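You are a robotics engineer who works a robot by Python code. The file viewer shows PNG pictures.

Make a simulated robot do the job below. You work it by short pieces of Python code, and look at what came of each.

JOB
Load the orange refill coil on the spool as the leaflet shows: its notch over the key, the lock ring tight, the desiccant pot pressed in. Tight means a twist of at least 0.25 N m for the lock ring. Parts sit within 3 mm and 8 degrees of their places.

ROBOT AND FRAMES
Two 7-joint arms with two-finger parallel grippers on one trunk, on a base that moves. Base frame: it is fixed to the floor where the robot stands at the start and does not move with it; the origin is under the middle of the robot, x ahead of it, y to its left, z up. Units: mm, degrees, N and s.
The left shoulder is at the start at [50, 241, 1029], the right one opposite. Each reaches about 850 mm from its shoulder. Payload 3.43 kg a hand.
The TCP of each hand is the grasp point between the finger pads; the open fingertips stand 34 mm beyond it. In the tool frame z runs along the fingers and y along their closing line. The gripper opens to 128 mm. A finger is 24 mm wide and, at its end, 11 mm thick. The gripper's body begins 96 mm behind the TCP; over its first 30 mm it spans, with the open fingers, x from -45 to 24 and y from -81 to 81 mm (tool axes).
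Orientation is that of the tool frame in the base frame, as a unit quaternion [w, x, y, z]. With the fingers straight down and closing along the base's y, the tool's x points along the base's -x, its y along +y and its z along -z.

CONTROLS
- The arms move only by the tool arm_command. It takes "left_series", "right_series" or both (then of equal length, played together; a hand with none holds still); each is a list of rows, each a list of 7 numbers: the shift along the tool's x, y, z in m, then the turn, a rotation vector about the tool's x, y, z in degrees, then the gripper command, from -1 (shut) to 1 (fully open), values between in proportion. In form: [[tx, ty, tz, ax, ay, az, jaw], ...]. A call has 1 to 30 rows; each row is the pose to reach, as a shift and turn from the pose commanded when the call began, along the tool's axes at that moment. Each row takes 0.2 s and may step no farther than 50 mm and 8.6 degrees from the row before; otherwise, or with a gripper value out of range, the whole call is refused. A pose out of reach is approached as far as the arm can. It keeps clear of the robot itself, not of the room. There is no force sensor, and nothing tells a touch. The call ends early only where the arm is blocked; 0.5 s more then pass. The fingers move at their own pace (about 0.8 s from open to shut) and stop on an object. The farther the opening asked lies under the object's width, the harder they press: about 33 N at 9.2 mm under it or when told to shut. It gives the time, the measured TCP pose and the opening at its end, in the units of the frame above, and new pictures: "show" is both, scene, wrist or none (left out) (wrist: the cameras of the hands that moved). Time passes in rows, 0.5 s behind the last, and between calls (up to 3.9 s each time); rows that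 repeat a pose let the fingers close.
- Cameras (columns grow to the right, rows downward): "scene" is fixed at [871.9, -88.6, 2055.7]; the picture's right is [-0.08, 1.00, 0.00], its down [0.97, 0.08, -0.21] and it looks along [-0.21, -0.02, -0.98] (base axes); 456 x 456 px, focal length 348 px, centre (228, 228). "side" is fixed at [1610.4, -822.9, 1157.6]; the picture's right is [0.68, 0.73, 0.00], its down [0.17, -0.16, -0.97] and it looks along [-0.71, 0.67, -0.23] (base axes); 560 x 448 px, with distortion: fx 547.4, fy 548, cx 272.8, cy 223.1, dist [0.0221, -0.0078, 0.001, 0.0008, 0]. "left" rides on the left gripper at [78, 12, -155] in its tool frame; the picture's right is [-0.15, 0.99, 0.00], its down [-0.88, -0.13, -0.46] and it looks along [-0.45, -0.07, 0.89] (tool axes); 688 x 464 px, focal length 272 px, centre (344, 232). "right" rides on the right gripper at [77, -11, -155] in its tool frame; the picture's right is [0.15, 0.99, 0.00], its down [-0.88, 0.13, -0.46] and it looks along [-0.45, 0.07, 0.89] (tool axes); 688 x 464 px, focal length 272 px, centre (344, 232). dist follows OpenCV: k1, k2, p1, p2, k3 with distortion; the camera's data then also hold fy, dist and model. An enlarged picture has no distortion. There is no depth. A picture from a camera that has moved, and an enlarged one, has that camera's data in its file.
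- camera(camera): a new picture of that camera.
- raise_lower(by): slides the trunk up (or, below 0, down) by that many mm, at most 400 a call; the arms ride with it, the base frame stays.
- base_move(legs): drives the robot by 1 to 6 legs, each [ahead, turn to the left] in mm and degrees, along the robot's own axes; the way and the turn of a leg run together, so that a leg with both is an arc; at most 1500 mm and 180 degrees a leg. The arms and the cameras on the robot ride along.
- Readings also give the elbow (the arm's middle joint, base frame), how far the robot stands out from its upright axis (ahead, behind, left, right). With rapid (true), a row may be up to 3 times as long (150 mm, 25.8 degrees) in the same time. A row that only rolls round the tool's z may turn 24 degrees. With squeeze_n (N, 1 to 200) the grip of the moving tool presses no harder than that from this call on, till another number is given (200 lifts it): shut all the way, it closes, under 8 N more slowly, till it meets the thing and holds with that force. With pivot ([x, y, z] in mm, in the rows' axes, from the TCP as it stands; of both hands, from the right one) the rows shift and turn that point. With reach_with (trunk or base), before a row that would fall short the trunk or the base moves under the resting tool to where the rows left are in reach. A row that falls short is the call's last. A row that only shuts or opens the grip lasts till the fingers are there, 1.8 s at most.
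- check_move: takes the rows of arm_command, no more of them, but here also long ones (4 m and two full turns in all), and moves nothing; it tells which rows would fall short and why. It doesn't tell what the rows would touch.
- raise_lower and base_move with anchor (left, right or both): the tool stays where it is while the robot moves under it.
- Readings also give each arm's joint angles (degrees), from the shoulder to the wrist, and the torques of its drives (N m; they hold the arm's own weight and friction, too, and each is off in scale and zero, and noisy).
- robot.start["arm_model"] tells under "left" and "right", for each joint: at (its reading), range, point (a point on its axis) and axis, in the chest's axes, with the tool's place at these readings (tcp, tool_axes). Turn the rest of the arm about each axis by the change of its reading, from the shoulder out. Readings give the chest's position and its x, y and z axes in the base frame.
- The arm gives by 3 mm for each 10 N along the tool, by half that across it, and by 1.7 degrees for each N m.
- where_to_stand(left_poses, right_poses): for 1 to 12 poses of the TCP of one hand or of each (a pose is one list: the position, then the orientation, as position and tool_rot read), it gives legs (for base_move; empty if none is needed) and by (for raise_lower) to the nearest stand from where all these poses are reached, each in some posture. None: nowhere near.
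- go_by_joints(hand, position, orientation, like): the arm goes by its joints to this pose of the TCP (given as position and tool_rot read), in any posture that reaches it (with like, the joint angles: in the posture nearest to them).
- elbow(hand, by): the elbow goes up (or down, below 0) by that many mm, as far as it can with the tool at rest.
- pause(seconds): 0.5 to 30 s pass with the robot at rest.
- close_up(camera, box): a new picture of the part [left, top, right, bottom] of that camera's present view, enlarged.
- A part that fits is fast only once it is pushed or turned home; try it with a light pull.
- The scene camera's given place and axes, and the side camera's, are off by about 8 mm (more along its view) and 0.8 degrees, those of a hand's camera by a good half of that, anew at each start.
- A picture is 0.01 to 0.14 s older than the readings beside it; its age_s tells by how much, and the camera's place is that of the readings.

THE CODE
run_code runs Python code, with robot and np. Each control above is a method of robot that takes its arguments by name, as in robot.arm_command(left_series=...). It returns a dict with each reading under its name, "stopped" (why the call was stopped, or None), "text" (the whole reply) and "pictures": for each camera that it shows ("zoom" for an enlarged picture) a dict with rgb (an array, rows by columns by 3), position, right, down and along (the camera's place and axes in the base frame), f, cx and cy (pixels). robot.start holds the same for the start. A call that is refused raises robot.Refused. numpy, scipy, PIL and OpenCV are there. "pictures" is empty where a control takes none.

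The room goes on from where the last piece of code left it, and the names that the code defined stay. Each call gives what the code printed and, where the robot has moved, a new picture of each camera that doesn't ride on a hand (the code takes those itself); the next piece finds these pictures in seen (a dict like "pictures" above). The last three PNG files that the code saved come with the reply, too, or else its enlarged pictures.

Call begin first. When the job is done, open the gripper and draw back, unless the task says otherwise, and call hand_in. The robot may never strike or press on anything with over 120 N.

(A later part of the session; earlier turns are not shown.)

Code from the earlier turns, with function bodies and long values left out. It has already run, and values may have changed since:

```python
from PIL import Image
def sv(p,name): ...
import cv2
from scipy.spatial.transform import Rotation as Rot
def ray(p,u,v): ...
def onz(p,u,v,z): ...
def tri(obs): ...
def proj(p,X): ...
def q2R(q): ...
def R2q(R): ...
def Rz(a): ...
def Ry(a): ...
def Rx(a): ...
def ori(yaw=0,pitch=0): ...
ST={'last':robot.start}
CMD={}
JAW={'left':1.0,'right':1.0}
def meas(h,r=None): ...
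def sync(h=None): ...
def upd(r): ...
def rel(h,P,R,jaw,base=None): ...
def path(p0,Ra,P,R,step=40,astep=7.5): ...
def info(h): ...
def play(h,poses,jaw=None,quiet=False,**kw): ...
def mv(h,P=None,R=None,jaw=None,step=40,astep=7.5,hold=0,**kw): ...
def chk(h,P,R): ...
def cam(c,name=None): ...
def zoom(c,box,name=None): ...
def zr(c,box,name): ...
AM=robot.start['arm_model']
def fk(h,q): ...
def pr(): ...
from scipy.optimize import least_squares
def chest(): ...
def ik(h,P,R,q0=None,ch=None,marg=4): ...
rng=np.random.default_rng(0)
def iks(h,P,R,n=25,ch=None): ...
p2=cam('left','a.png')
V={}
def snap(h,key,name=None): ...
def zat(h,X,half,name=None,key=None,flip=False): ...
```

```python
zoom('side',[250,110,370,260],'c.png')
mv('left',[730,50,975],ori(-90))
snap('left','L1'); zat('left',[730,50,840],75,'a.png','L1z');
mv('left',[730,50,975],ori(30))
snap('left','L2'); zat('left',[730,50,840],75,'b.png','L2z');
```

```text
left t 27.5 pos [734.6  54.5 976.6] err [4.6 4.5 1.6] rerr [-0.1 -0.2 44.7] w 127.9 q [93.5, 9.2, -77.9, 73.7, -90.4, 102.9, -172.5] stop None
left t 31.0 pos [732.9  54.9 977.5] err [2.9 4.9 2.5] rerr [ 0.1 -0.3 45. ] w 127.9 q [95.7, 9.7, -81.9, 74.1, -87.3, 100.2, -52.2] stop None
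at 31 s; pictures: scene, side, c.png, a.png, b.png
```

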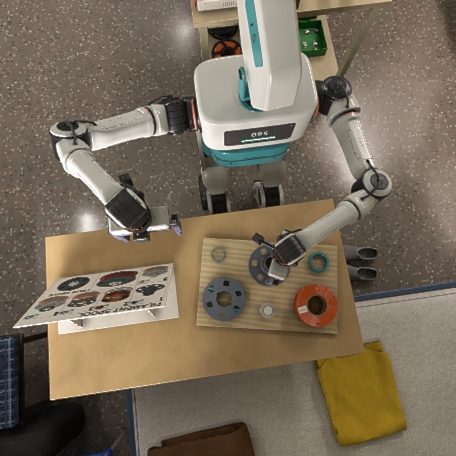

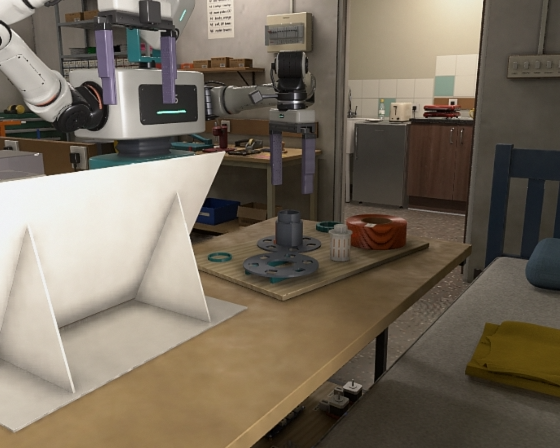

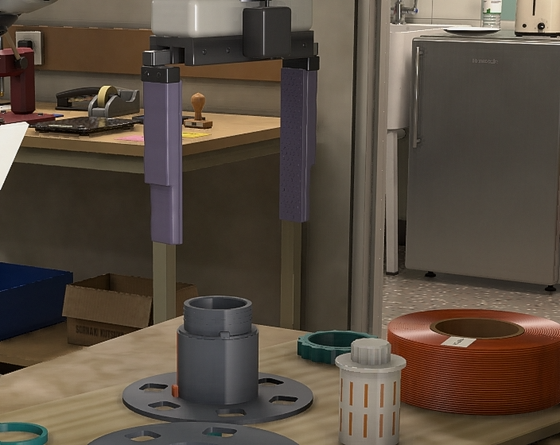

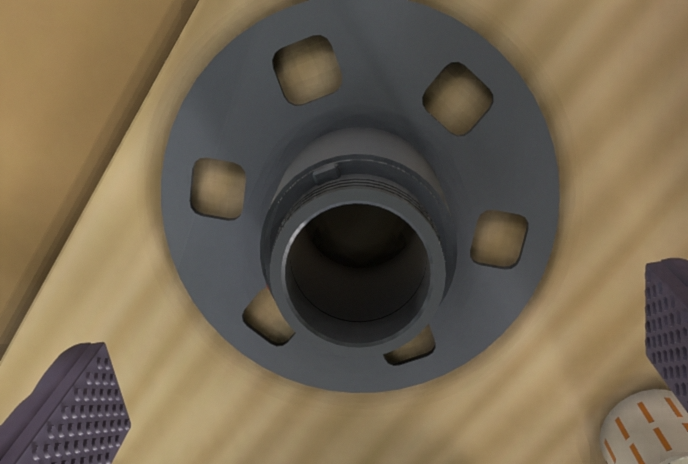

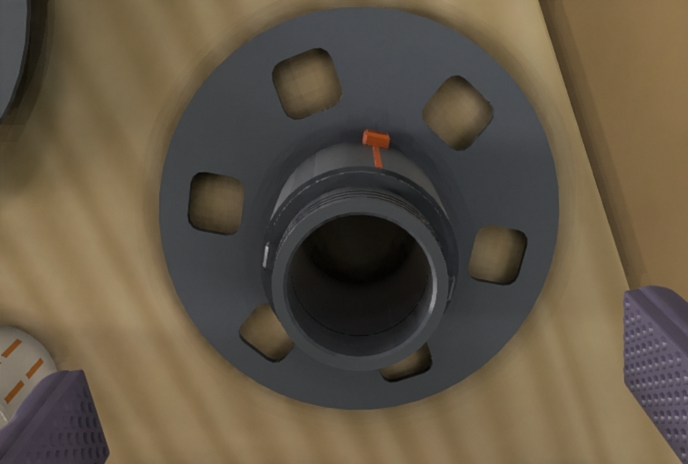

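```python
print(ST['last']['text']); sync()
def play(h,poses,jaw=None,quiet=False,**kw):
    if jaw is not None: JAW[h]=jaw
    for i in range(0,len(poses),30):
        ch=poses[i:i+30]
        rows=[rel(h,P,R,JAW[h]) for P,R in ch]
        r=upd(robot.arm_command(**{h+'_series':rows},**kw))
        CMD[h]=(np.array(ch[-1][0],float),ch[-1][1])
        head=r['text'].split('time_s')[0].strip()
        if head: print('HEAD:',head)
        p,R=meas(h)
        big=np.linalg.norm(p-CMD[h][0])>12 or np.degrees(Rot.from_matrix(R@CMD[h][1].T).magnitude())>4
        if r['stopped'] or big or 'short' in r['text']:
            print('PROBLEM',r['text']); info(h); sync(h); raise RuntimeError('move problem')
    if not quiet: info(h)
    return r
mv('left',[730,50,975],ori(150))
snap('left','L3'); zat('left',[730,50,840],75,'a.png','L3z');
mv('left',[730,50,975],ori(240))
snap('left','L4'); zat('left',[730,50,840],75,'b.png','L4z');
```

```text
time_s: 31.0
left_position: [732.9, 54.9, 977.5]
left_tool_rot: [0.003, -0.609, 0.793, 0.0]
left_grip_width: 127.9
left_joint angles: [95.7, 9.7, -81.9, 74.1, -87.3, 100.2, -52.2]
left_joint torques: [14.71, 0.32, 5.29, -0.99, 0.13, -0.18, 0.0]
left_elbow: [539.8, 277.3, 1159.0]
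right_position: [708.4, -300.8, 1172.9]
right_tool_rot: [0.0, -0.106, 0.994, 0.0]
right_grip_width: 128.3
right_joint angles: [141.9, 53.9, -108.5, 90.4, -59.4, 114.0, -141.9]
right_joint torques: [9.35, -4.9, 4.87, -2.69, 0.02, 0.04, -0.01]
right_elbow: [520.4, -495.8, 1276.7]
left joints allow a turn about the tool's z of: [120.0, -220.0]
trunk travel left (down, up): [-293.0, 108.0]
robot x, y, heading: [249.2, -67.3, 12.2]
stands out: [579.0, 280.0, 338.0, 549.0]
chest position: [247.3, -64.8, 1125.5]
chest axes: [[0.9774, 0.2113, 0.0], [-0.2113, 0.9774, 0.0], [0.0, 0.0, 1.0]]
left t 33.3 pos [732.   50.8 975.2] err [2.  0.8 0.2] rerr [-0.3  0.3  0.2] w 127.9 q [97.9, 9.5, -85.1, 73.8, -83.9, 98.1, 23.2] stop None
left t 36.1 pos [731.1  49.9 974.9] err [ 1.1 -0.1 -0.1] rerr [-0.2  0.  -0.2] w 127.9 q [99.8, 9.7, -87.8, 74.1, -81.5, 96.2, 112.8] stop None
at 36 s; pictures: scene, side, a.png, b.png
```

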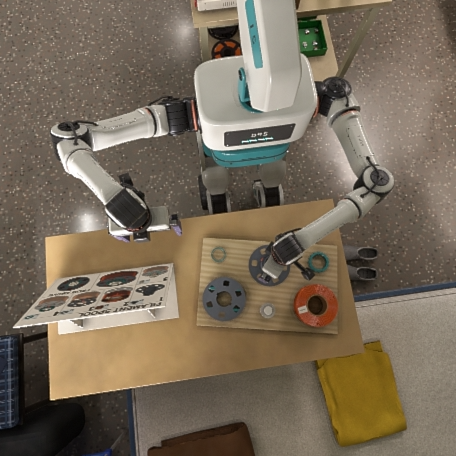

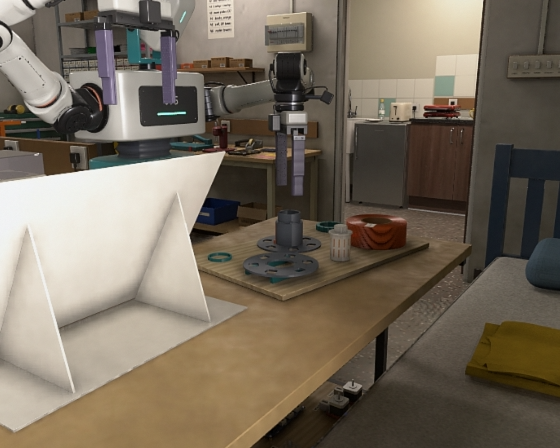

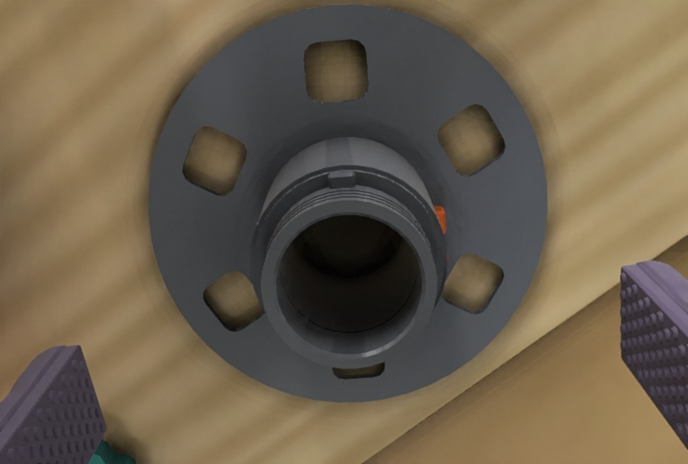

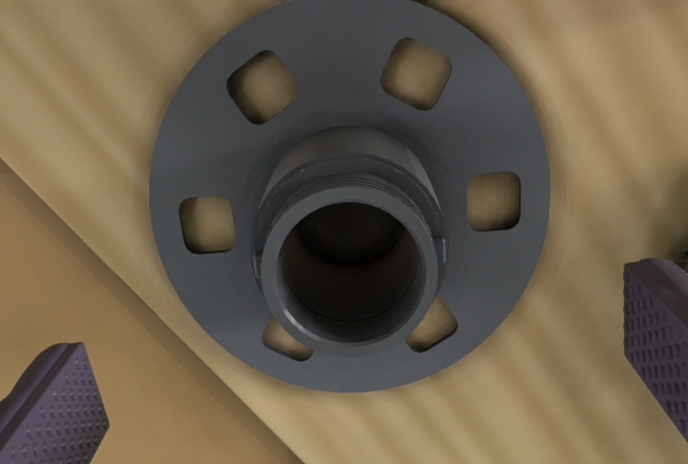

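```python
mv('left',[730,50,975],ori(120),quiet=True)
mv('left',[730,100,1000],ori(30),quiet=True)
mv('left',[850,200,965],ori(0,8))
snap('left','L5','c.png'); zat('left',[860,210,850],80,'a.png','L5z'); zat('left',[705,225,820],45,None,'L5r');zat('left',[730,50,840],80,None,'L5h');
mv('left',[860,190,965],Ry(-8)@ori(-60+30))
snap('left','L6'); zat('left',[860,210,850],80,'b.png','L6z');
```

```text
left t 43.9 pos [852.3 201.2 961.5] err [ 2.3  1.2 -3.5] rerr [-0.2  0.3 -0.2] w 127.9 q [95.1, 11.4, -83.5, 44.1, -94.4, 91.5, -159.9] stop None
PROBLEM time_s: 44.8
left_position: [857.2, 196.2, 964.3]
left_tool_rot: [0.069, 0.111, 0.991, 0.006]
left_grip_width: 127.9
left_joint angles: [96.2, 10.5, -86.3, 42.8, -92.0, 90.1, -172.6]
left_joint torques: [16.36, 1.32, 3.64, -0.31, -0.05, -0.31, 0.06]
left_elbow: [536.4, 284.1, 1156.6]
left hand out of reach, approached as far as the arm can: row 3 (row 3: joint 7 at its end (1 is at the shoulder); short by 3.0 mm and 5.0 degrees)
right_position: [708.4, -300.9, 1172.9]
right_tool_rot: [0.001, -0.106, 0.994, 0.0]
right_grip_width: 128.3
right_joint angles: [142.1, 53.6, -108.4, 89.8, -59.2, 114.4, -142.0]
right_joint torques: [9.1, -4.46, 4.85, -2.43, 0.05, 0.06, 0.02]
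right_elbow: [521.5, -496.8, 1274.9]
left joints allow a turn about the tool's z of: [0.0, -340.0]
trunk travel left (down, up): [-293.0, 108.0]
robot x, y, heading: [249.2, -67.3, 12.2]
stands out: [696.0, 280.0, 342.0, 547.0]
chest position: [248.0, -64.8, 1121.0]
chest axes: [[0.9774, 0.2113, 0.0001], [-0.2113, 0.9774, 0.0001], [0.0, -0.0001, 1.0]]
left t 44.8 pos [857.2 196.2 964.3] err [-2.8  6.2 -0.7] rerr [-2.6  0.1 17. ] w 127.9 q [96.2, 10.5, -86.3, 42.8, -92.0, 90.1, -172.6] stop None
Traceback (most recent call last):
  File "code18", line 6, in <module>
    mv('left',[860,190,965],Ry(-8)@ori(-60+30))
    ~~^^^^^^^^^^^^^^^^^^^^^^^^^^^^^^^^^^^^^^^^^
  File "code3", line 50, in mv
    return play(h,ps,jaw,**kw)
  File "code17", line 15, in play
    print('PROBLEM',r['text']); info(h); sync(h); raise RuntimeError('move problem')
                                                  ^^^^^^^^^^^^^^^^^^^^^^^^^^^^^^^^^^
RuntimeError: move problem
at 45 s; pictures: scene, side, c.png, a.png
```

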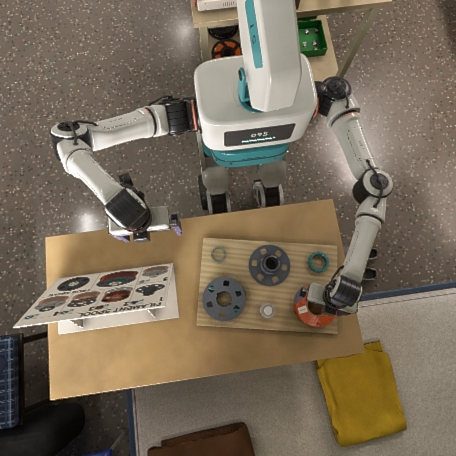

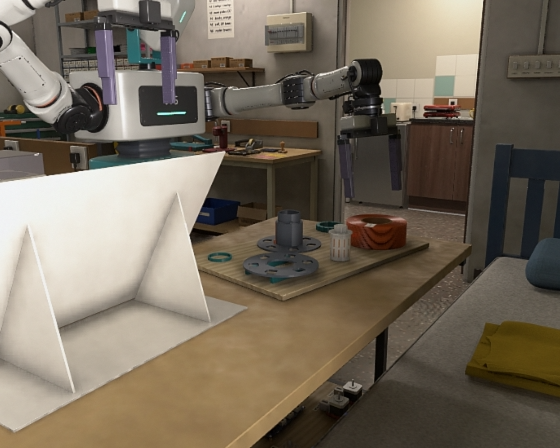

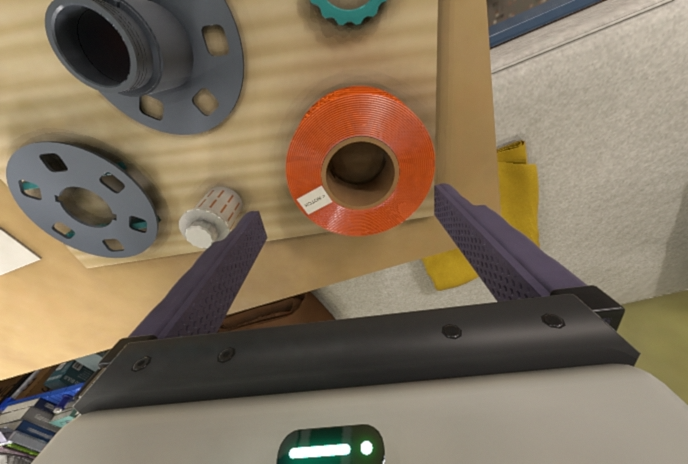

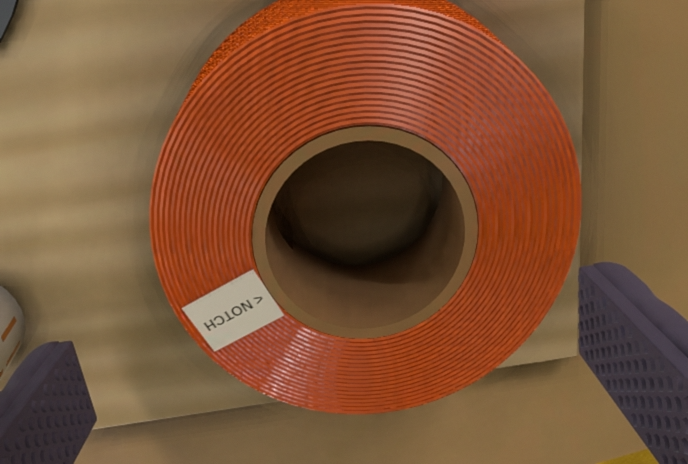

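```python
mv('left',[865,285,965],ori(5,10),jaw=-0.7)
snap('left','L6','c.png'); zat('left',[860,200,835],45,'b.png','L6n'); zat('left',[860,210,850],85,'a.png','L6z');
```

```text
left t 46.4 pos [861.2 284.5 965.8] err [-3.8 -0.5  0.8] rerr [-0.   0.   0.4] w 18.6 q [96.2, 16.6, -86.4, 38.5, -93.1, 88.4, -164.9] stop None
at 46 s; pictures: scene, side, c.png, b.png, a.png
```

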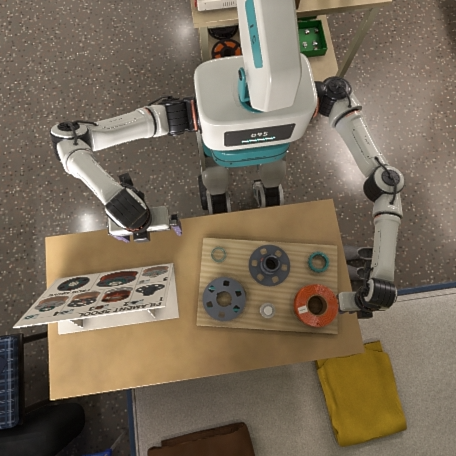

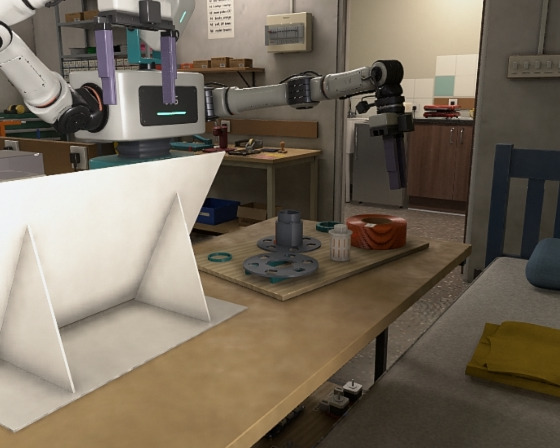

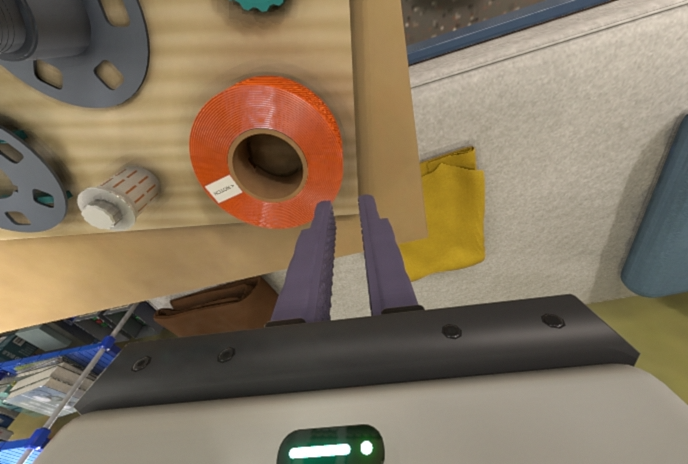

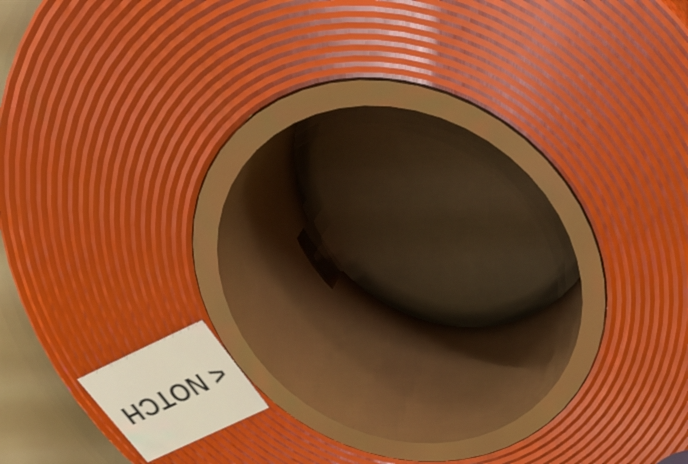

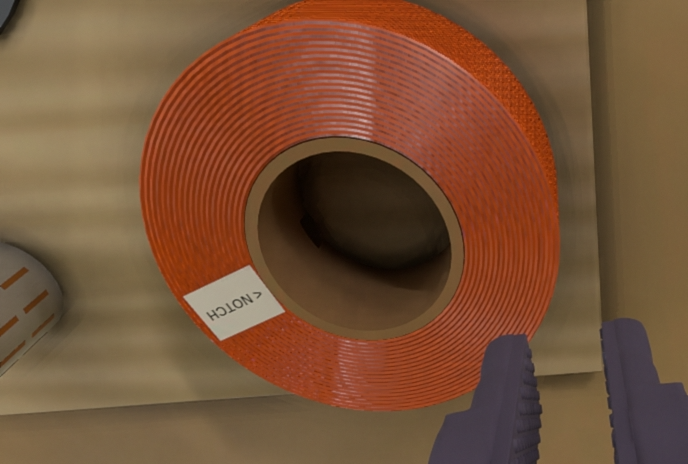

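```python
mv('left',[715,225,940],ori(10),jaw=1,quiet=True)
snap('left','L7'); zat('left',[705,225,820],55,'a.png','L7r')
mv('left',[680,330,1050],ori(10),quiet=True)
mv('right',[720,-100,1080],ori(0),quiet=True)
mv('right',[730,50,975],ori(0))
snap('right','R0'); zat('right',[730,50,840],75,None,'R0z')
mv('right',[730,50,975],ori(-100))
snap('right','R1'); zat('right',[730,50,840],75,None,'R1z')
mv('right',[730,50,975],ori(-200))
snap('right','R2'); zat('right',[730,50,840],75,None,'R2z')
mv('right',[730,50,975],ori(-100),quiet=True)
mv('right',[730,0,990],ori(0),quiet=True)
mv('right',[850,-80,960],ori(0,10))
snap('right','R3','c.png'); zat('right',[862,-102,826],80,'b.png','R3f');
```

```text
right t 52.2 pos [730.1  49.2 973.1] err [ 0.1 -0.8 -1.9] rerr [-0.1  0.1  0. ] w 128.3 q [115.4, 2.8, -112.6, 70.8, -58.6, 80.6, -107.7] stop None
right t 55.3 pos [730.3  49.6 974.2] err [ 0.3 -0.4 -0.8] rerr [-0.1  0.2 -0.1] w 128.3 q [124.1, -1.8, -126.8, 70.9, -43.0, 72.8, -14.2] stop None
right t 58.4 pos [729.6  47.8 973.8] err [-0.4 -2.2 -1.2] rerr [-0.5  0.1 -0.4] w 128.3 q [125.5, -3.0, -129.1, 71.0, -40.4, 71.7, 84.9] stop None
right t 66.2 pos [849.5 -83.2 957.5] err [-0.5 -3.2 -2.5] rerr [-0.2  0.2 -0.2] w 128.3 q [107.9, 22.7, -107.0, 73.8, -80.1, 80.9, -118.8] stop None
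at 66 s; pictures: scene, side, a.png, c.png, b.png
```

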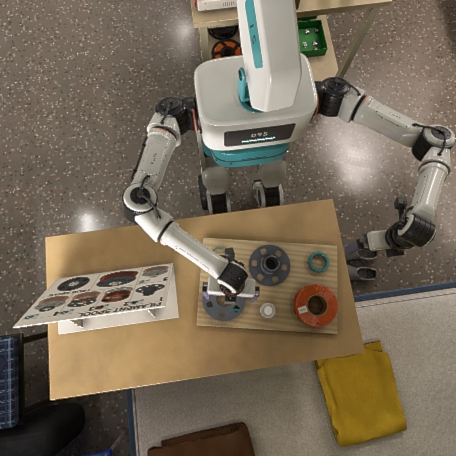

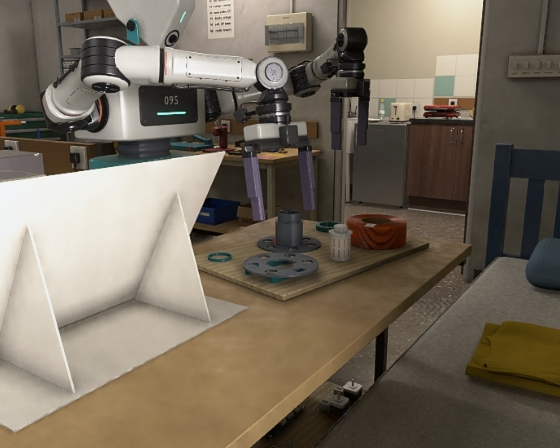

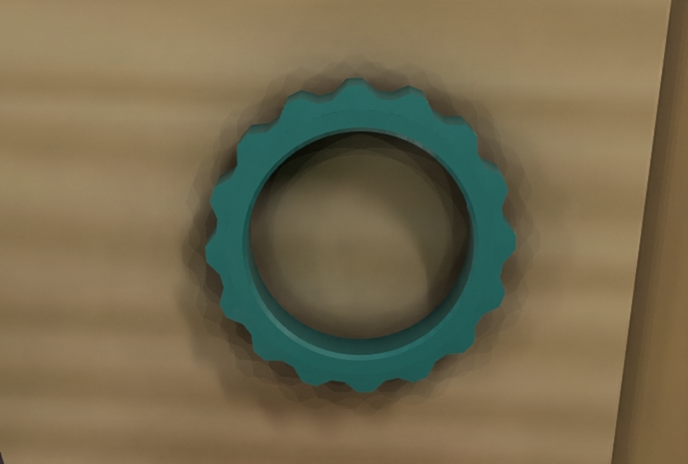

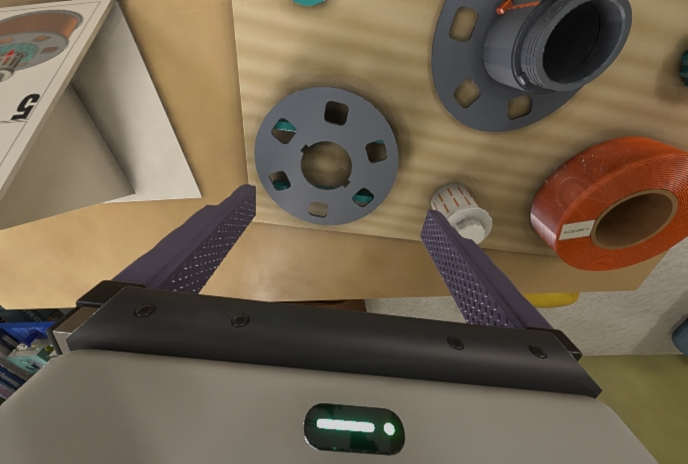

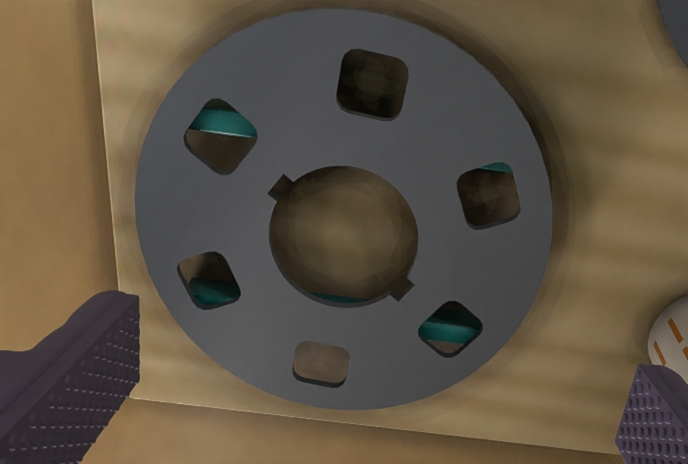

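```python
from scipy.ndimage import map_coordinates, gaussian_filter
HE={'left':np.zeros(6),'right':np.zeros(6)}
def corr(p,he=None,dv=None):
    h=p.get('h')
    if h not in HE: return p
    he=HE[h] if he is None else he
    C=np.array([p['right'],p['down'],p['along']]).T
    U,_,Vt=np.linalg.svd(C); C=U@Vt
    pos=np.array(p['position'])+C@he[:3]; C2=C@Rot.from_rotvec(np.radians(he[3:])).as_matrix()
    if dv is not None:
        Rd=Rot.from_rotvec(np.radians(dv[3:])).as_matrix(); t=p['tool'][0]
        pos=t+Rd@(pos-t)+dv[:3]; C2=Rd@C2
    q=dict(p); q.update(position=pos,right=C2[:,0],down=C2[:,1],along=C2[:,2],h=None); return q
def circ(c,r,ang): 
    a=np.radians(ang); return np.stack([c[0]+r*np.cos(a),c[1]+r*np.sin(a),np.full(len(a),c[2])],1)
def edges(p,pc,c,r,w=8,ang=None,thr=4,pol=0):
    if ang is None: ang=np.arange(0,360,5.)
    if 'sm' not in p: p['sm']=gaussian_filter(p['rgb'].astype(float),(0.8,0.8,0))
    im=p['sm']; H,W=im.shape[:2]
    a=proj(pc,circ(c,r,ang)); b=proj(pc,circ(c,r,ang+0.5)); o=proj(pc,circ(c,r+0.5,ang))
    t=b-a; n=np.stack([t[:,1],-t[:,0]],1); n/=np.linalg.norm(n,axis=1)[:,None]; n*=np.sign(((o-a)*n).sum(1))[:,None]
    s=np.arange(-w,w+0.01,0.25); out=[]
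    for A,N in zip(a,n):
        pts=A+s[:,None]*N
        if pts.min()<2 or pts[:,0].max()>W-3 or pts[:,1].max()>H-3: continue
        pr_=np.stack([map_coordinates(im[:,:,k],[pts[:,1]-0.5,pts[:,0]-0.5],order=1) for k in range(3)],1)
        g=np.gradient(pr_,0.25,axis=0)
        g=np.linalg.norm(g,axis=1) if pol==0 else pol*g.sum(1)/1.73
        g=gaussian_filter(g,1.5); i=np.argmax(g)
        if 0<i<len(s)-1 and g[i]>thr: out.append(pts[i])
    return np.array(out).reshape(-1,2)
def backz(pc,uv,z):
    d=np.outer((uv[:,0]-pc['cx'])/pc['f'],pc['right'])+np.outer((uv[:,1]-pc['cy'])/pc['f'],pc['down'])+np.array(pc['along'])
    o=np.array(pc['position']); return o+d*((z-o[2])/d[:,2])[:,None]
def fitc(pc,uv,z,r=None):
    X=backz(pc,uv,z)[:,:2]; m=X.mean(0)
    A=np.c_[2*(X-m),np.ones(len(X))]; s=np.linalg.lstsq(A,((X-m)**2).sum(1),rcond=None)[0]
    x0=np.r_[s[:2]+m,np.sqrt(s[2]+s[0]**2+s[1]**2)]
    f=least_squares(lambda x:np.linalg.norm(X-x[:2],axis=1)-(r or x[2]),x0,loss='cauchy',f_scale=0.3)
    return f.x,np.median(np.abs(f.fun))
def track(p,c,r,ws=(25,10,4),ang=None,pol=0,thr=4):
    pc=corr(p); c=np.array(c,float)
    for w in ws:
        uv=edges(p,pc,c,r,w,ang,pol=pol,thr=thr); x,e=fitc(pc,uv,c[2]); c[:2]=x[:2]; r=x[2]
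    return uv,x,e
def ov(p,circles=(),pts=(),name='a.png',uvs=()):
    im=p['rgb'].copy(); pc=corr(p)
    for c,r in circles:
        for u,v in proj(pc,circ(c,r,np.arange(0,360,4.))): cv2.circle(im,(int(u),int(v)),0,(0,255,255),-1)
    for X in pts:
        u,v=proj(pc,X); cv2.drawMarker(im,(int(u),int(v)),(255,255,0),cv2.MARKER_CROSS,7)
    for uv in uvs:
        for u,v in uv: cv2.circle(im,(int(u),int(v)),1,(0,255,0),-1)
    if name: Image.fromarray(im).save(name)
    return im
OB=[]
ims=[]
for k in ['L0z','L1z','L2z','L3z','L4z','R0z','R1z','R2z']:
    p=V[k]
    uv,x,e=track(p,[730,50,812],75,pol=1); OB.append((k,'hb',uv))
    uv2,x2,e2=track(p,[x[0],x[1],886],20.5,ws=(14,7,3),pol=1,thr=2.5); OB.append((k,'hi',uv2))
    print(k,x.round(1),round(e,2),len(uv),x2.round(1),round(e2,2),len(uv2))
    ims.append(ov(p,uvs=[uv,uv2],name=None)[:,120:620])
Image.fromarray(np.vstack([np.hstack(ims[:4]),np.hstack(ims[4:])])).save('a.png')
```

```text
L0z [732.5  55.1  75.8] 0.06 47 [732.2  54.6  22. ] 0.03 69
L1z [735.2  52.8  75.6] 0.11 52 [734.5  52.6  21.9] 0.03 64
L2z [727.3  57.4  76.1] 0.08 62 [727.7  56.8  22.2] 0.04 60
L3z [724.9  51.9  75.7] 0.05 50 [725.5  51.9  22. ] 0.01 67
L4z [730.9  48.   76. ] 0.05 54 [731.2  47.9  22.6] 0.24 67
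R0z [736.1  48.9  75.4] 0.1 63 [734.9  49.   21.9] 0.03 64
R1z [727.9  50.2  75.4] 0.32 58 [728.1  50.6  21.7] 0.02 72
R2z [727.4  55.3  75.2] 0.08 55 [728.5  54.9  21.8] 0.03 68
at 66 s; pictures: a.png
```

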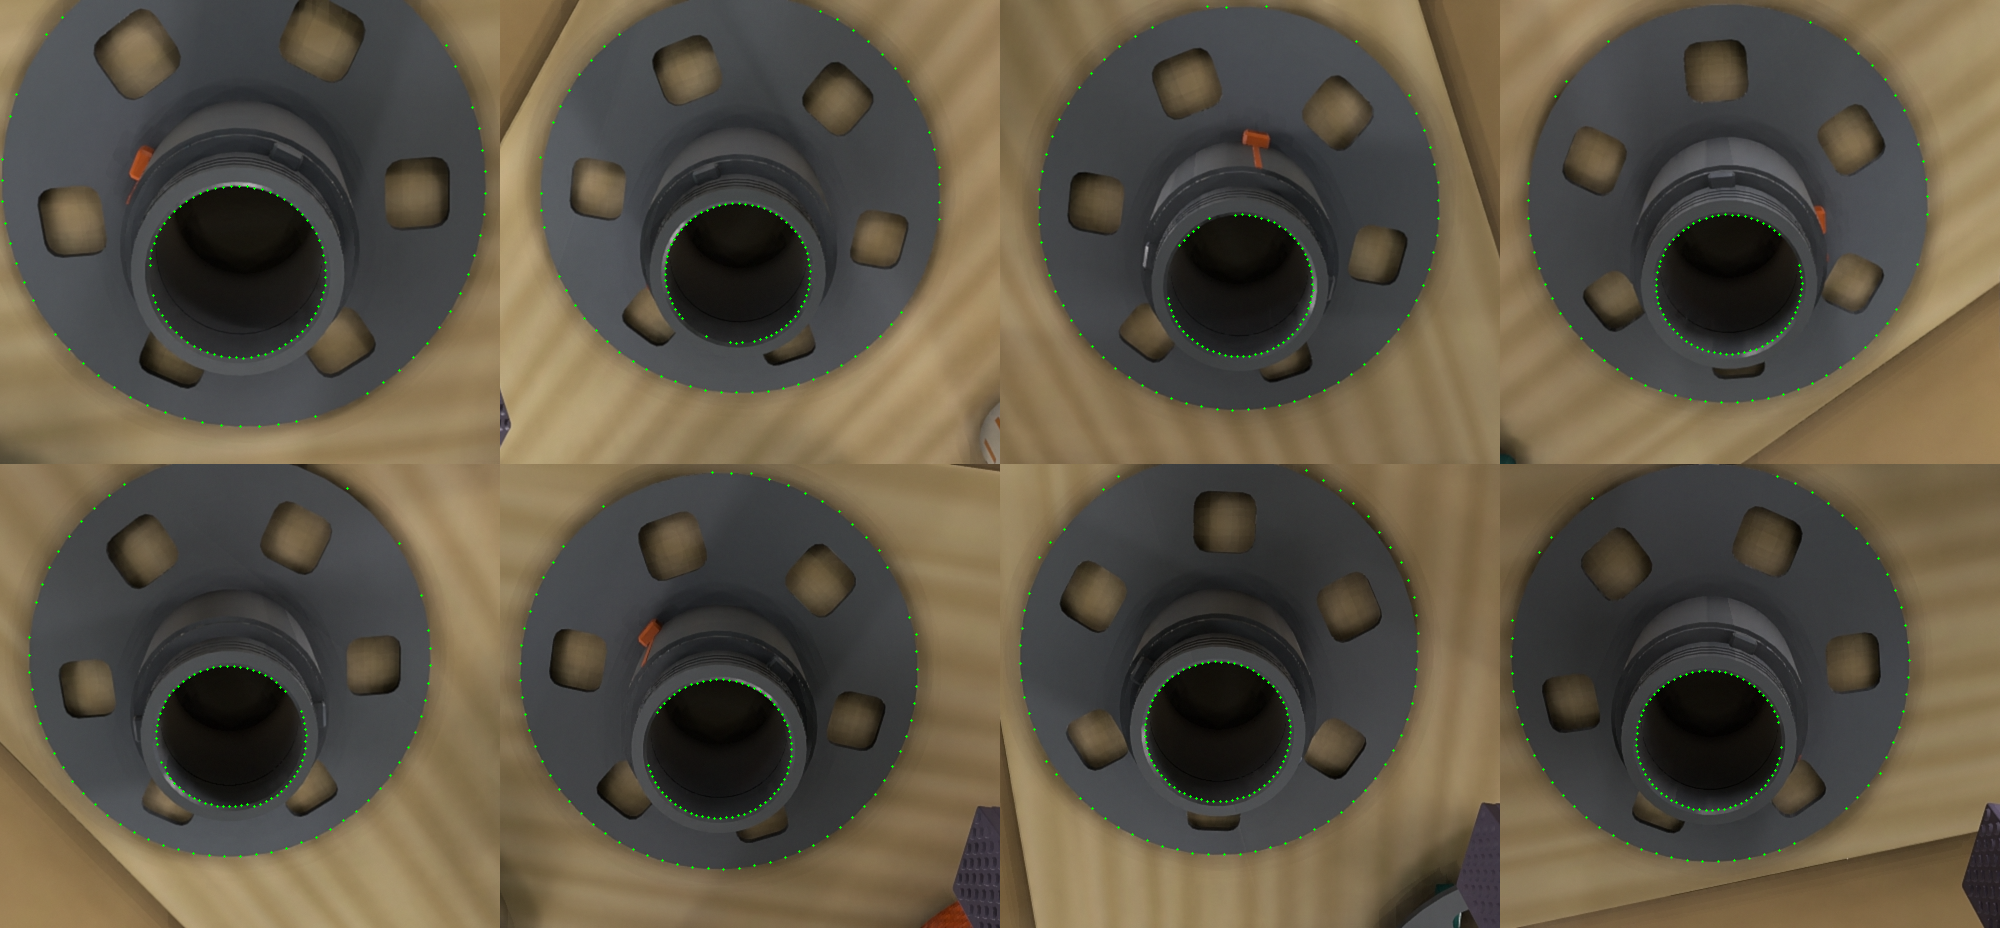

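```python
MASK={}
for h,polys in {'left':[[(245,211),(260,211),(267,238),(220,335),(128,342),(195,262)],[(434,184),(450,183),(490,205),(590,285),(497,303),(434,215)],[(60,400),(110,340),(600,285),(688,360),(688,464),(0,464)]],
 'right':[[(240,184),(256,185),(256,215),(200,296),(108,285),(190,212)],[(428,210),(442,210),(490,255),(555,330),(465,325),(420,238)],[(0,350),(90,280),(570,330),(688,464),(0,464)]]}.items():
    m=np.zeros((464,688),np.uint8)
    for pl in polys: cv2.fillPoly(m,[np.array(pl,np.int32)],1)
    MASK[h]=cv2.dilate(m,np.ones((9,9),np.uint8))
def unm(p,uv):
    u=((uv[:,0]-p['cx'])/p['f']*271.5+344).astype(int).clip(0,687); v=((uv[:,1]-p['cy'])/p['f']*271.5+232).astype(int).clip(0,463)
    return uv[MASK[p['h']][v,u]==0]
p2['h']='left'; p2['tool']=(np.array([640.6,259.5,1130.3]),ori(12)); V['L8']=p2
FE={'hb':[730.5,52.5,812,75.5],'hi':[730.5,52.5,886,22],'fo':[863,-100,826,75.5],'ci':[860,212,862,31],'co':[860,212,862,70]}
def bundle(OB,FE,grp=lambda k:k[:2],sd=(0.8,0.15)):
    fs=list(FE); gs=sorted({grp(k) for k,_,_ in OB})
    x0=np.r_[HE['left'],HE['right'],np.concatenate([FE[f] for f in fs]),np.zeros(6*len(gs))]
    def res(x):
        he={'left':x[:6],'right':x[6:12]}; F={f:x[12+4*i:16+4*i] for i,f in enumerate(fs)}; D=x[12+4*len(fs):].reshape(-1,6)
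        out=[x[:3]/4,x[3:6]/0.5,x[6:9]/4,x[9:12]/0.5,(D[:,:3]/sd[0]).ravel(),(D[:,3:]/sd[1]).ravel(),(F['hb'][:2]-F['hi'][:2])/0.1,(F['ci'][:3]-F['co'][:3])/0.3]
        for k,f,uv in OB:
            p=V[k]; pc=corr(p,he[p['h']],D[gs.index(grp(k))])
            X=backz(pc,uv,F[f][2]); e=(np.linalg.norm(X[:,:2]-F[f][:2],axis=1)-F[f][3])/(0.25 if p['f']>400 else 0.5)
            out.append(np.sign(e)*np.sqrt(np.log1p(e*e))*0.6)
        return np.concatenate(out)
    s=least_squares(res,x0,max_nfev=40); x=s.x
    HE['left']=x[:6];HE['right']=x[6:12]
    sg=np.sqrt(np.diag(np.linalg.inv(s.jac.T@s.jac)))
    print('HE',x[:6].round(2),x[6:12].round(2),'sd',sg[:12].round(2))
    for i,f in enumerate(fs): FE[f]=x[12+4*i:16+4*i]; print(f,FE[f].round(1),sg[12+4*i:16+4*i].round(1))
    return dict(zip(gs,x[12+4*len(fs):].reshape(-1,6)))
_=bundle(OB,FE) if False else None
# first a rough solve on the hub alone
HE['left']=np.array([0,0,0,0,0,0.]);HE['right']=np.zeros(6)
for k,f,w,pol in [('L5z','ci',(14,6,3),1),('L6z','ci',(14,6,3),1),('L5z','co',(20,8,3),0),('L6z','co',(20,8,3),0),('R3f','fo',(25,8,3),1)]:
    uv,x,e=track(V[k],FE[f][:3],FE[f][3],ws=w,pol=pol); print(k,f,x.round(1),round(e,2),len(uv)); OB.append((k,f,uv))
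D=bundle(OB,FE)
for it in range(2):
    OB2=list(OB)
    for k in ['L0','L1','L2','L3','L4','L5','L7','L8','R0','R1','R2','R3']:
        p=V[k]; pc=corr(p,None,D.get(k))
        for f in ['hb','fo','ci','hi']:
            if f in('hb','hi') and k not in ('L5','L7','L8','R3'): continue
            if (np.array(FE[f][:3])-pc['position'])@pc['along']<80: continue
            uv=unm(p,edges(p,pc,FE[f][:3],FE[f][3],w=2.5 if f in('ci','hi') else 4,pol=1,thr=5))
            if len(uv)>12: OB2.append((k,f,uv))
    print([(k,f,len(u)) for k,f,u in OB2[len(OB):]])
    D=bundle(OB2,FE)
for g in D: print(g,D[g].round(2))
```

```text
L5z ci [862.7 213.4  34. ] 0.22 28
L6z ci [861.2 216.7  32.9] 0.01 72
L5z co [860.  216.8  70.5] 0.16 67
L6z co [861.1 217.   70.3] 0.11 66
R3f fo [ 864.8 -100.    77.5] 0.31 41
HE [-1.64  3.37  3.29 -0.13 -0.42  0.19] [ 1.99  5.3   0.44  0.23  0.15 -0.01] sd [0.67 2.5  2.75 0.15 0.2  0.36 0.83 2.47 2.76 0.17 0.24 0.44]
hb [730.4  52.4 843.3  68.1] [ 0.3  0.3 10.3  2.3]
hi [730.4  52.4 908.4  20. ] [0.3 0.3 8.  0.7]
fo [ 750.8  -89.4 1099.8    0. ] [ 8.8  1.5 22.7  6.4]
ci [865.9 212.5 860.   33.2] [3.3 1.  5.  0.5]
co [865.9 212.7 860.   70.8] [3.3 1.  5.  1.2]
[('L1', 'ci', 23), ('L5', 'ci', 69), ('L7', 'hb', 16), ('L7', 'ci', 28), ('L8', 'hb', 17), ('L8', 'ci', 70), ('L8', 'hi', 23), ('R3', 'ci', 18)]
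HE [-1.79  1.81  3.23 -0.08 -0.41  0.16] [2.05 3.93 0.19 0.28 0.17 0.  ] sd [0.47 1.48 2.3  0.12 0.1  0.16 0.66 1.51 2.35 0.15 0.14 0.22]
hb [730.5  52.5 836.3  69.7] [0.3 0.3 3.2 0.4]
hi [730.4  52.4 903.   20.4] [0.3 0.3 3.  0.1]
fo [ 749.5  -89.4 1099.4    0. ] [1.24232940e+07 3.72103430e+06 2.80000000e+00 1.29712055e+07]
ci [863.5 212.5 861.4  32.8] [0.8 0.6 3.  0.1]
co [863.5 212.7 861.5  70.1] [0.8 0.6 3.  0.3]
[('L1', 'ci', 26), ('L3', 'ci', 13), ('L5', 'hb', 19), ('L5', 'ci', 69), ('L7', 'hb', 14), ('L7', 'ci', 31), ('L8', 'hb', 35), ('L8', 'ci', 70), ('L8', 'hi', 33), ('R2', 'ci', 14), ('R3', 'hb', 20), ('R3', 'ci', 22)]
code22:26: RuntimeWarning: invalid value encountered in sqrt
  sg=np.sqrt(np.diag(np.linalg.inv(s.jac.T@s.jac)))
HE [-1.81  1.07  3.36 -0.07 -0.45  0.18] [ 1.78  3.25  0.52  0.28  0.21 -0.09] sd [0.46 1.43 2.17 0.11 0.09 0.14 0.61 1.47 2.19 0.13 0.13 0.19]
hb [730.4  52.6 833.3  70.2] [0.3 0.3 2.9 0.3]
hi [730.4  52.6 900.7  20.5] [0.3 0.3 2.9 0.1]
fo [ 751.   -89.  1098.7    1.9] [nan nan 2.7 nan]
ci [862.4 212.2 861.9  32.6] [0.6 0.5 2.8 0.1]
co [862.4 212.4 861.9  69.7] [0.6 0.5 2.8 0.3]
L0 [ 0.94  0.68  0.08  0.03 -0.01  0.  ]
L1 [ 0.2   0.02  1.12 -0.05  0.01 -0.09]
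L2 [ 0.26 -0.03 -1.02 -0.05  0.    0.  ]
L3 [ 0.3  -0.51  0.46 -0.03  0.02 -0.01]
L4 [ 0.19 -0.51 -0.55 -0.01 -0.13 -0.  ]
L5 [ 0.68 -0.09 -0.41  0.   -0.1  -0.01]
L6 [-0.39 -1.31 -0.29  0.01  0.03 -0.02]
L7 [-0.46 -0.1  -0.37  0.    0.05 -0.03]
L8 [-0.42 -0.09  0.88 -0.15 -0.07  0.12]
R0 [-1.02  1.3  -0.85  0.07  0.09  0.  ]
R1 [-0.41 -0.14  0.97 -0.03  0.04  0.  ]
R2 [-0.23  0.88 -0.29  0.07 -0.03 -0.01]
R3 [ 0.37 -0.09  0.26  0.03 -0.02  0.02]
at 66 s; pictures: none, as the robot has not moved
```

```python
def bundle(OB,FE,grp=lambda k:k[:2],sd=(0.8,0.12),fixHE=False):
    fs=list(FE); gs=sorted({grp(k) for k,_,_ in OB})
    x0=np.r_[HE['left'],HE['right'],np.concatenate([FE[f] for f in fs]),np.zeros(6*len(gs))]
    def res(x):
        he={'left':x[:6],'right':x[6:12]}; F={f:x[12+4*i:16+4*i] for i,f in enumerate(fs)}; D=x[12+4*len(fs):].reshape(-1,6)
        out=[x[:3]/4,x[3:6]/0.5,x[6:9]/4,x[9:12]/0.5,(D[:,:3]/sd[0]).ravel(),(D[:,3:]/sd[1]).ravel(),(x[12:12+4*len(fs)]-x0[12:12+4*len(fs)])/30]
        if fixHE: out.append((x[:12]-x0[:12])/0.01)
        if 'hb' in F and 'hi' in F: out.append((F['hb'][:2]-F['hi'][:2])/0.1)
        if 'ci' in F and 'co' in F: out.append((F['ci'][:3]-F['co'][:3])/0.3)
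        for k,f,uv in OB:
            p=V[k]; pc=corr(p,he[p['h']],D[gs.index(grp(k))])
            X=backz(pc,uv,F[f][2]); dep=(X-pc['position'])@pc['along']
            e=(np.linalg.norm(X[:,:2]-F[f][:2],axis=1)-F[f][3])*p['f']/dep/(0.6 if p['f']>400 else 0.5)
            out.append(np.sign(e)*np.sqrt(np.log1p(e*e))*0.6)
        return np.concatenate(out)
    s=least_squares(res,x0,max_nfev=60); x=s.x
    HE['left']=x[:6];HE['right']=x[6:12]
    sg=np.sqrt(np.diag(np.linalg.inv(s.jac.T@s.jac)))
    print('HE',x[:6].round(2),x[6:12].round(2),'sd',sg[:12].round(2),'cost',round(s.cost,1),len(s.fun))
    for i,f in enumerate(fs): FE[f]=x[12+4*i:16+4*i]; print(f,FE[f].round(1),sg[12+4*i:16+4*i].round(1))
    return dict(zip(gs,x[12+4*len(fs):].reshape(-1,6)))
FE={'hb':[730.5,52.5,812,75.5],'hi':[730.5,52.5,886,22],'fo':[861,-98,826,75.5],'ci':[860,212,862,33],'co':[860,212,862,70]}
HE['left']=np.array([-1.8,4,1,0,-0.4,0.18]);HE['right']=np.array([1.8,5,0,0.25,0.2,0])
OB=[o for o in OB if o[1]!='fo' and not(o[0]=='L5z' and o[1]=='ci')]
uv,x,e=track(V['R3f'],FE['fo'][:3],75.5,ws=(14,6,3),pol=1,thr=2); print(x,e,len(uv)); OB.append(('R3f','fo',uv))
uv,x,e=track(V['L5z'],FE['ci'][:3],33,ws=(8,5,3),pol=1,thr=2); print(x,e,len(uv)); OB.append(('L5z','ci',uv))
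D={}
for it in range(3):
    OB2=list(OB)
    for k in ['L0','L1','L2','L3','L4','L5','L7','L8','R0','R1','R2','R3']:
        p=V[k]; pc=corr(p,None,D.get(k))
        for f in ['hb','fo','ci','hi']:
            if f in('hb','hi') and k not in ('L5','L7','L8','R3'): continue
            if (np.array(FE[f][:3])-pc['position'])@pc['along']<80: continue
            uv=unm(p,edges(p,pc,FE[f][:3],FE[f][3],w=2.5 if f in('ci','hi') else 4,pol=1,thr=5))
            if len(uv)>12: OB2.append((k,f,uv))
    print([(k,f,len(u)) for k,f,u in OB2[len(OB):]])
    D=bundle(OB2,FE)
for g in D: print(g,D[g].round(2))
cs=[(FE[f][:3],FE[f][3]) for f in FE]
Image.fromarray(np.vstack([np.hstack([ov(V[k],cs,name=None) for k in ks]) for ks in (['L5','L8'],['R3','R1'])])).save('a.png')
```

```text
[864.56321615 -96.88736903  78.82403409] 0.29496997939685343 39
[860.21316353 212.30784133  35.19792465] 0.22449679055223015 34
[('L0', 'fo', 37), ('L1', 'fo', 29), ('L1', 'ci', 31), ('L2', 'fo', 20), ('L3', 'ci', 13), ('L4', 'fo', 25), ('L5', 'fo', 37), ('L5', 'ci', 32), ('L7', 'hb', 32), ('L7', 'fo', 34), ('L7', 'ci', 16), ('L8', 'hb', 55), ('L8', 'fo', 37), ('L8', 'ci', 44), ('L8', 'hi', 19), ('R0', 'fo', 21), ('R1', 'fo', 25), ('R2', 'ci', 13), ('R3', 'hb', 14), ('R3', 'fo', 40), ('R3', 'ci', 24)]
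HE [-1.72 -2.71  2.   -0.01 -0.33 -0.02] [ 2.13 -0.5  -0.91  0.35  0.09  0.2 ] sd [0.42 1.33 2.08 0.09 0.08 0.13 0.54 1.37 2.08 0.11 0.1  0.15] cost 316.9 1963
hb [729.9  52.2 813.3  74.8] [0.3 0.3 2.7 0.2]
hi [729.9  52.2 885.4  21.8] [0.3 0.3 2.7 0.1]
fo [860.2 -97.3 823.7  78.5] [0.7 0.6 2.7 0.3]
ci [858.5 213.9 859.9  32.8] [0.6 0.5 2.6 0.1]
co [858.5 214.  859.9  70. ] [0.7 0.5 2.7 0.3]
[('L0', 'fo', 35), ('L1', 'fo', 26), ('L1', 'ci', 72), ('L2', 'fo', 47), ('L2', 'ci', 21), ('L3', 'fo', 15), ('L3', 'ci', 46), ('L4', 'fo', 32), ('L5', 'hb', 30), ('L5', 'fo', 47), ('L5', 'ci', 69), ('L5', 'hi', 38), ('L7', 'hb', 46), ('L7', 'fo', 27), ('L7', 'hi', 14), ('L8', 'hb', 56), ('L8', 'fo', 41), ('L8', 'ci', 70), ('L8', 'hi', 65), ('R0', 'fo', 25), ('R1', 'fo', 25), ('R1', 'ci', 16), ('R2', 'fo', 24), ('R2', 'ci', 59), ('R3', 'hb', 25), ('R3', 'fo', 62), ('R3', 'ci', 22), ('R3', 'hi', 13)]
HE [-1.77 -1.62  0.1   0.06 -0.31  0.03] [ 1.97  0.78 -3.12  0.46  0.14  0.03] sd [0.41 1.23 2.04 0.06 0.08 0.12 0.52 1.28 2.04 0.09 0.09 0.13] cost 331.2 2433
hb [730.2  52.4 815.3  74.9] [0.3 0.3 2.6 0.2]
hi [730.2  52.3 888.1  21.8] [0.3 0.3 2.6 0.1]
fo [861.2 -99.2 823.6  79.2] [0.6 0.6 2.7 0.3]
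ci [856.7 214.3 864.4  32.4] [0.5 0.5 2.6 0.1]
co [856.7 214.4 864.3  69.2] [0.6 0.5 2.6 0.2]
[('L0', 'fo', 37), ('L1', 'fo', 24), ('L1', 'ci', 72), ('L2', 'fo', 47), ('L2', 'ci', 19), ('L3', 'fo', 14), ('L3', 'ci', 72), ('L4', 'fo', 31), ('L5', 'hb', 35), ('L5', 'fo', 49), ('L5', 'ci', 69), ('L5', 'hi', 68), ('L7', 'hb', 52), ('L7', 'fo', 31), ('L7', 'ci', 32), ('L7', 'hi', 57), ('L8', 'hb', 56), ('L8', 'fo', 42), ('L8', 'ci', 71), ('L8', 'hi', 69), ('R0', 'fo', 25), ('R0', 'ci', 14), ('R1', 'fo', 23), ('R1', 'ci', 15), ('R2', 'fo', 24), ('R2', 'ci', 72), ('R3', 'hb', 40), ('R3', 'fo', 63), ('R3', 'ci', 72), ('R3', 'hi', 61)]
HE [-1.91 -1.51 -0.07  0.08 -0.28  0.05] [ 1.91  0.94 -3.44  0.48  0.14  0.01] sd [0.41 1.21 2.02 0.06 0.07 0.12 0.5  1.26 2.01 0.08 0.09 0.13] cost 342.3 2721
hb [730.2  52.4 815.3  75. ] [0.3 0.3 2.6 0.2]
hi [730.2  52.4 888.3  21.8] [0.3 0.3 2.5 0.1]
fo [861.3 -99.5 823.7  79.1] [0.6 0.6 2.6 0.3]
ci [856.6 214.2 864.8  32.4] [0.5 0.5 2.5 0.1]
co [856.6 214.4 864.7  69.2] [0.5 0.5 2.5 0.2]
L0 [ 1.01  0.49  0.57 -0.04  0.04  0.02]
L1 [-0.15 -0.06  1.29 -0.1   0.14  0.02]
L2 [ 0.72 -0.45 -0.8  -0.07 -0.01  0.  ]
L3 [ 0.72 -0.52  0.73  0.01 -0.05 -0.06]
L4 [-0.08 -0.41 -0.32  0.11 -0.05  0.02]
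L5 [ 0.33  0.44 -0.54  0.12 -0.1  -0.02]
L6 [-0.93 -0.63 -0.12  0.02  0.   -0.02]
L7 [-0.04  0.35 -0.98  0.11 -0.08  0.06]
L8 [ 0.46  0.    0.01  0.07 -0.08 -0.02]
R0 [-1.25  1.14 -0.81  0.07  0.12 -0.01]
R1 [-0.41 -0.44  1.06 -0.02  0.04 -0.02]
R2 [-0.43  0.51 -0.47  0.    0.01  0.01]
R3 [ 0.06 -0.41  0.38 -0.05 -0.05  0.01]
at 66 s; pictures: a.png
```

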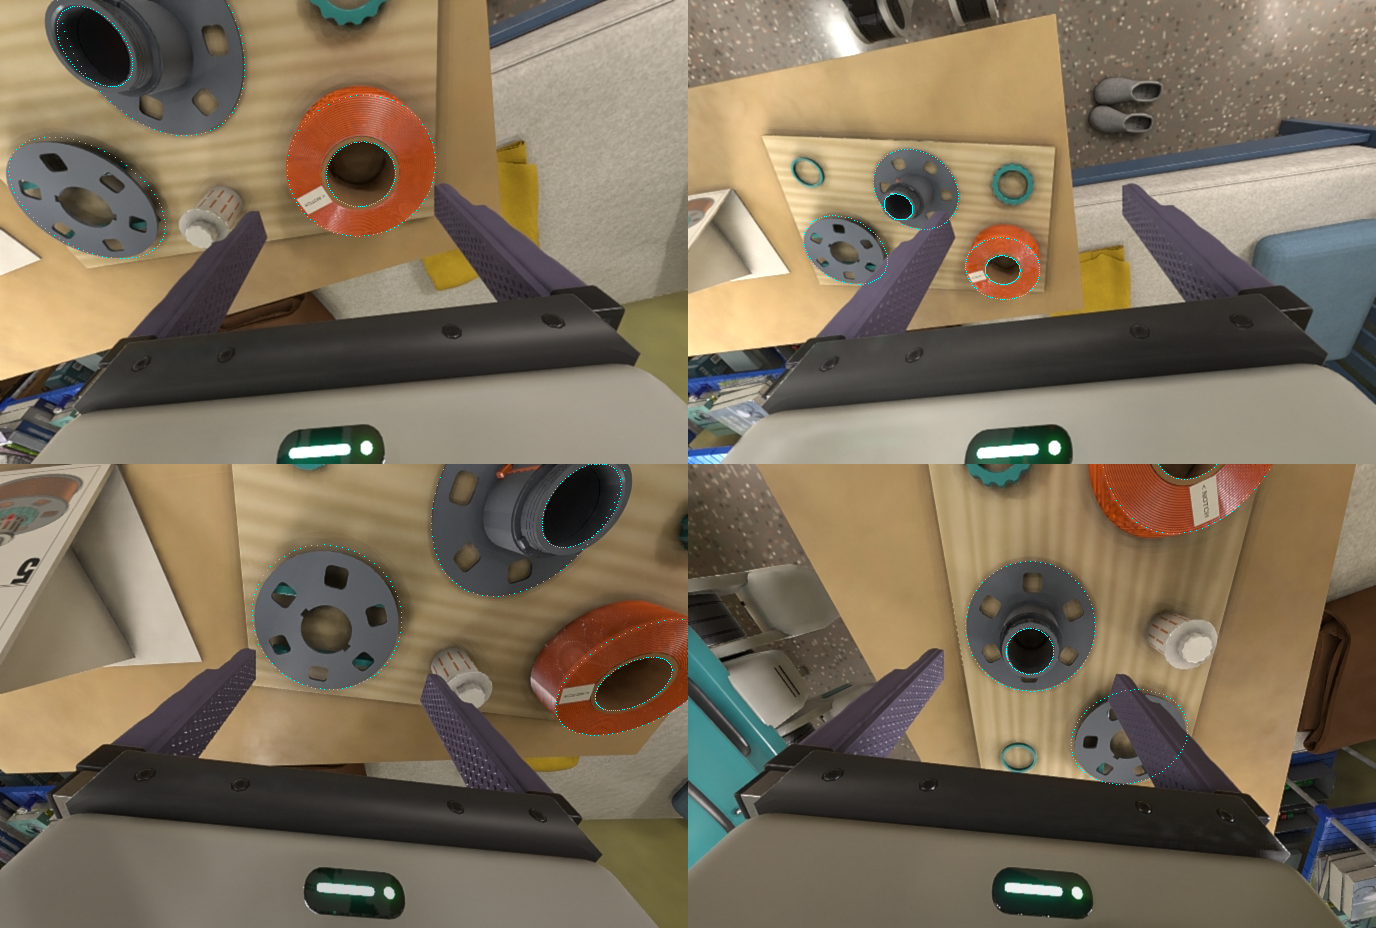

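```python
mv('right',[680,-150,1000],ori(0),quiet=True)
mv('left',[640,200,1000],ori(10),quiet=True)
ims=[];FT={}
for h,bxs in {'left':[[215,190,305,251],[410,165,500,226]],'right':[[200,170,290,231],[390,195,480,256]]}.items():
    row=[]
    for i,b in enumerate(bxs):
        z=zoom(h,b); z['h']=h; z['tool']=meas(h); FT[h,i]=z
        P,R=meas(h); sg=-1 if i==0 else 1; w=ST['last'][h+'_grip_width']/2
        row.append(ov(z,pts=[P+R@np.array([x,sg*(w+t),34]) for x in(-12,12) for t in (0,11)]+[P+R@np.array([x,sg*w,14]) for x in (-12,12)],name=None))
    ims.append(np.hstack(row))
Image.fromarray(np.vstack(ims)).save('a.png')
```

```text
at 69 s; pictures: scene, side, a.png
```

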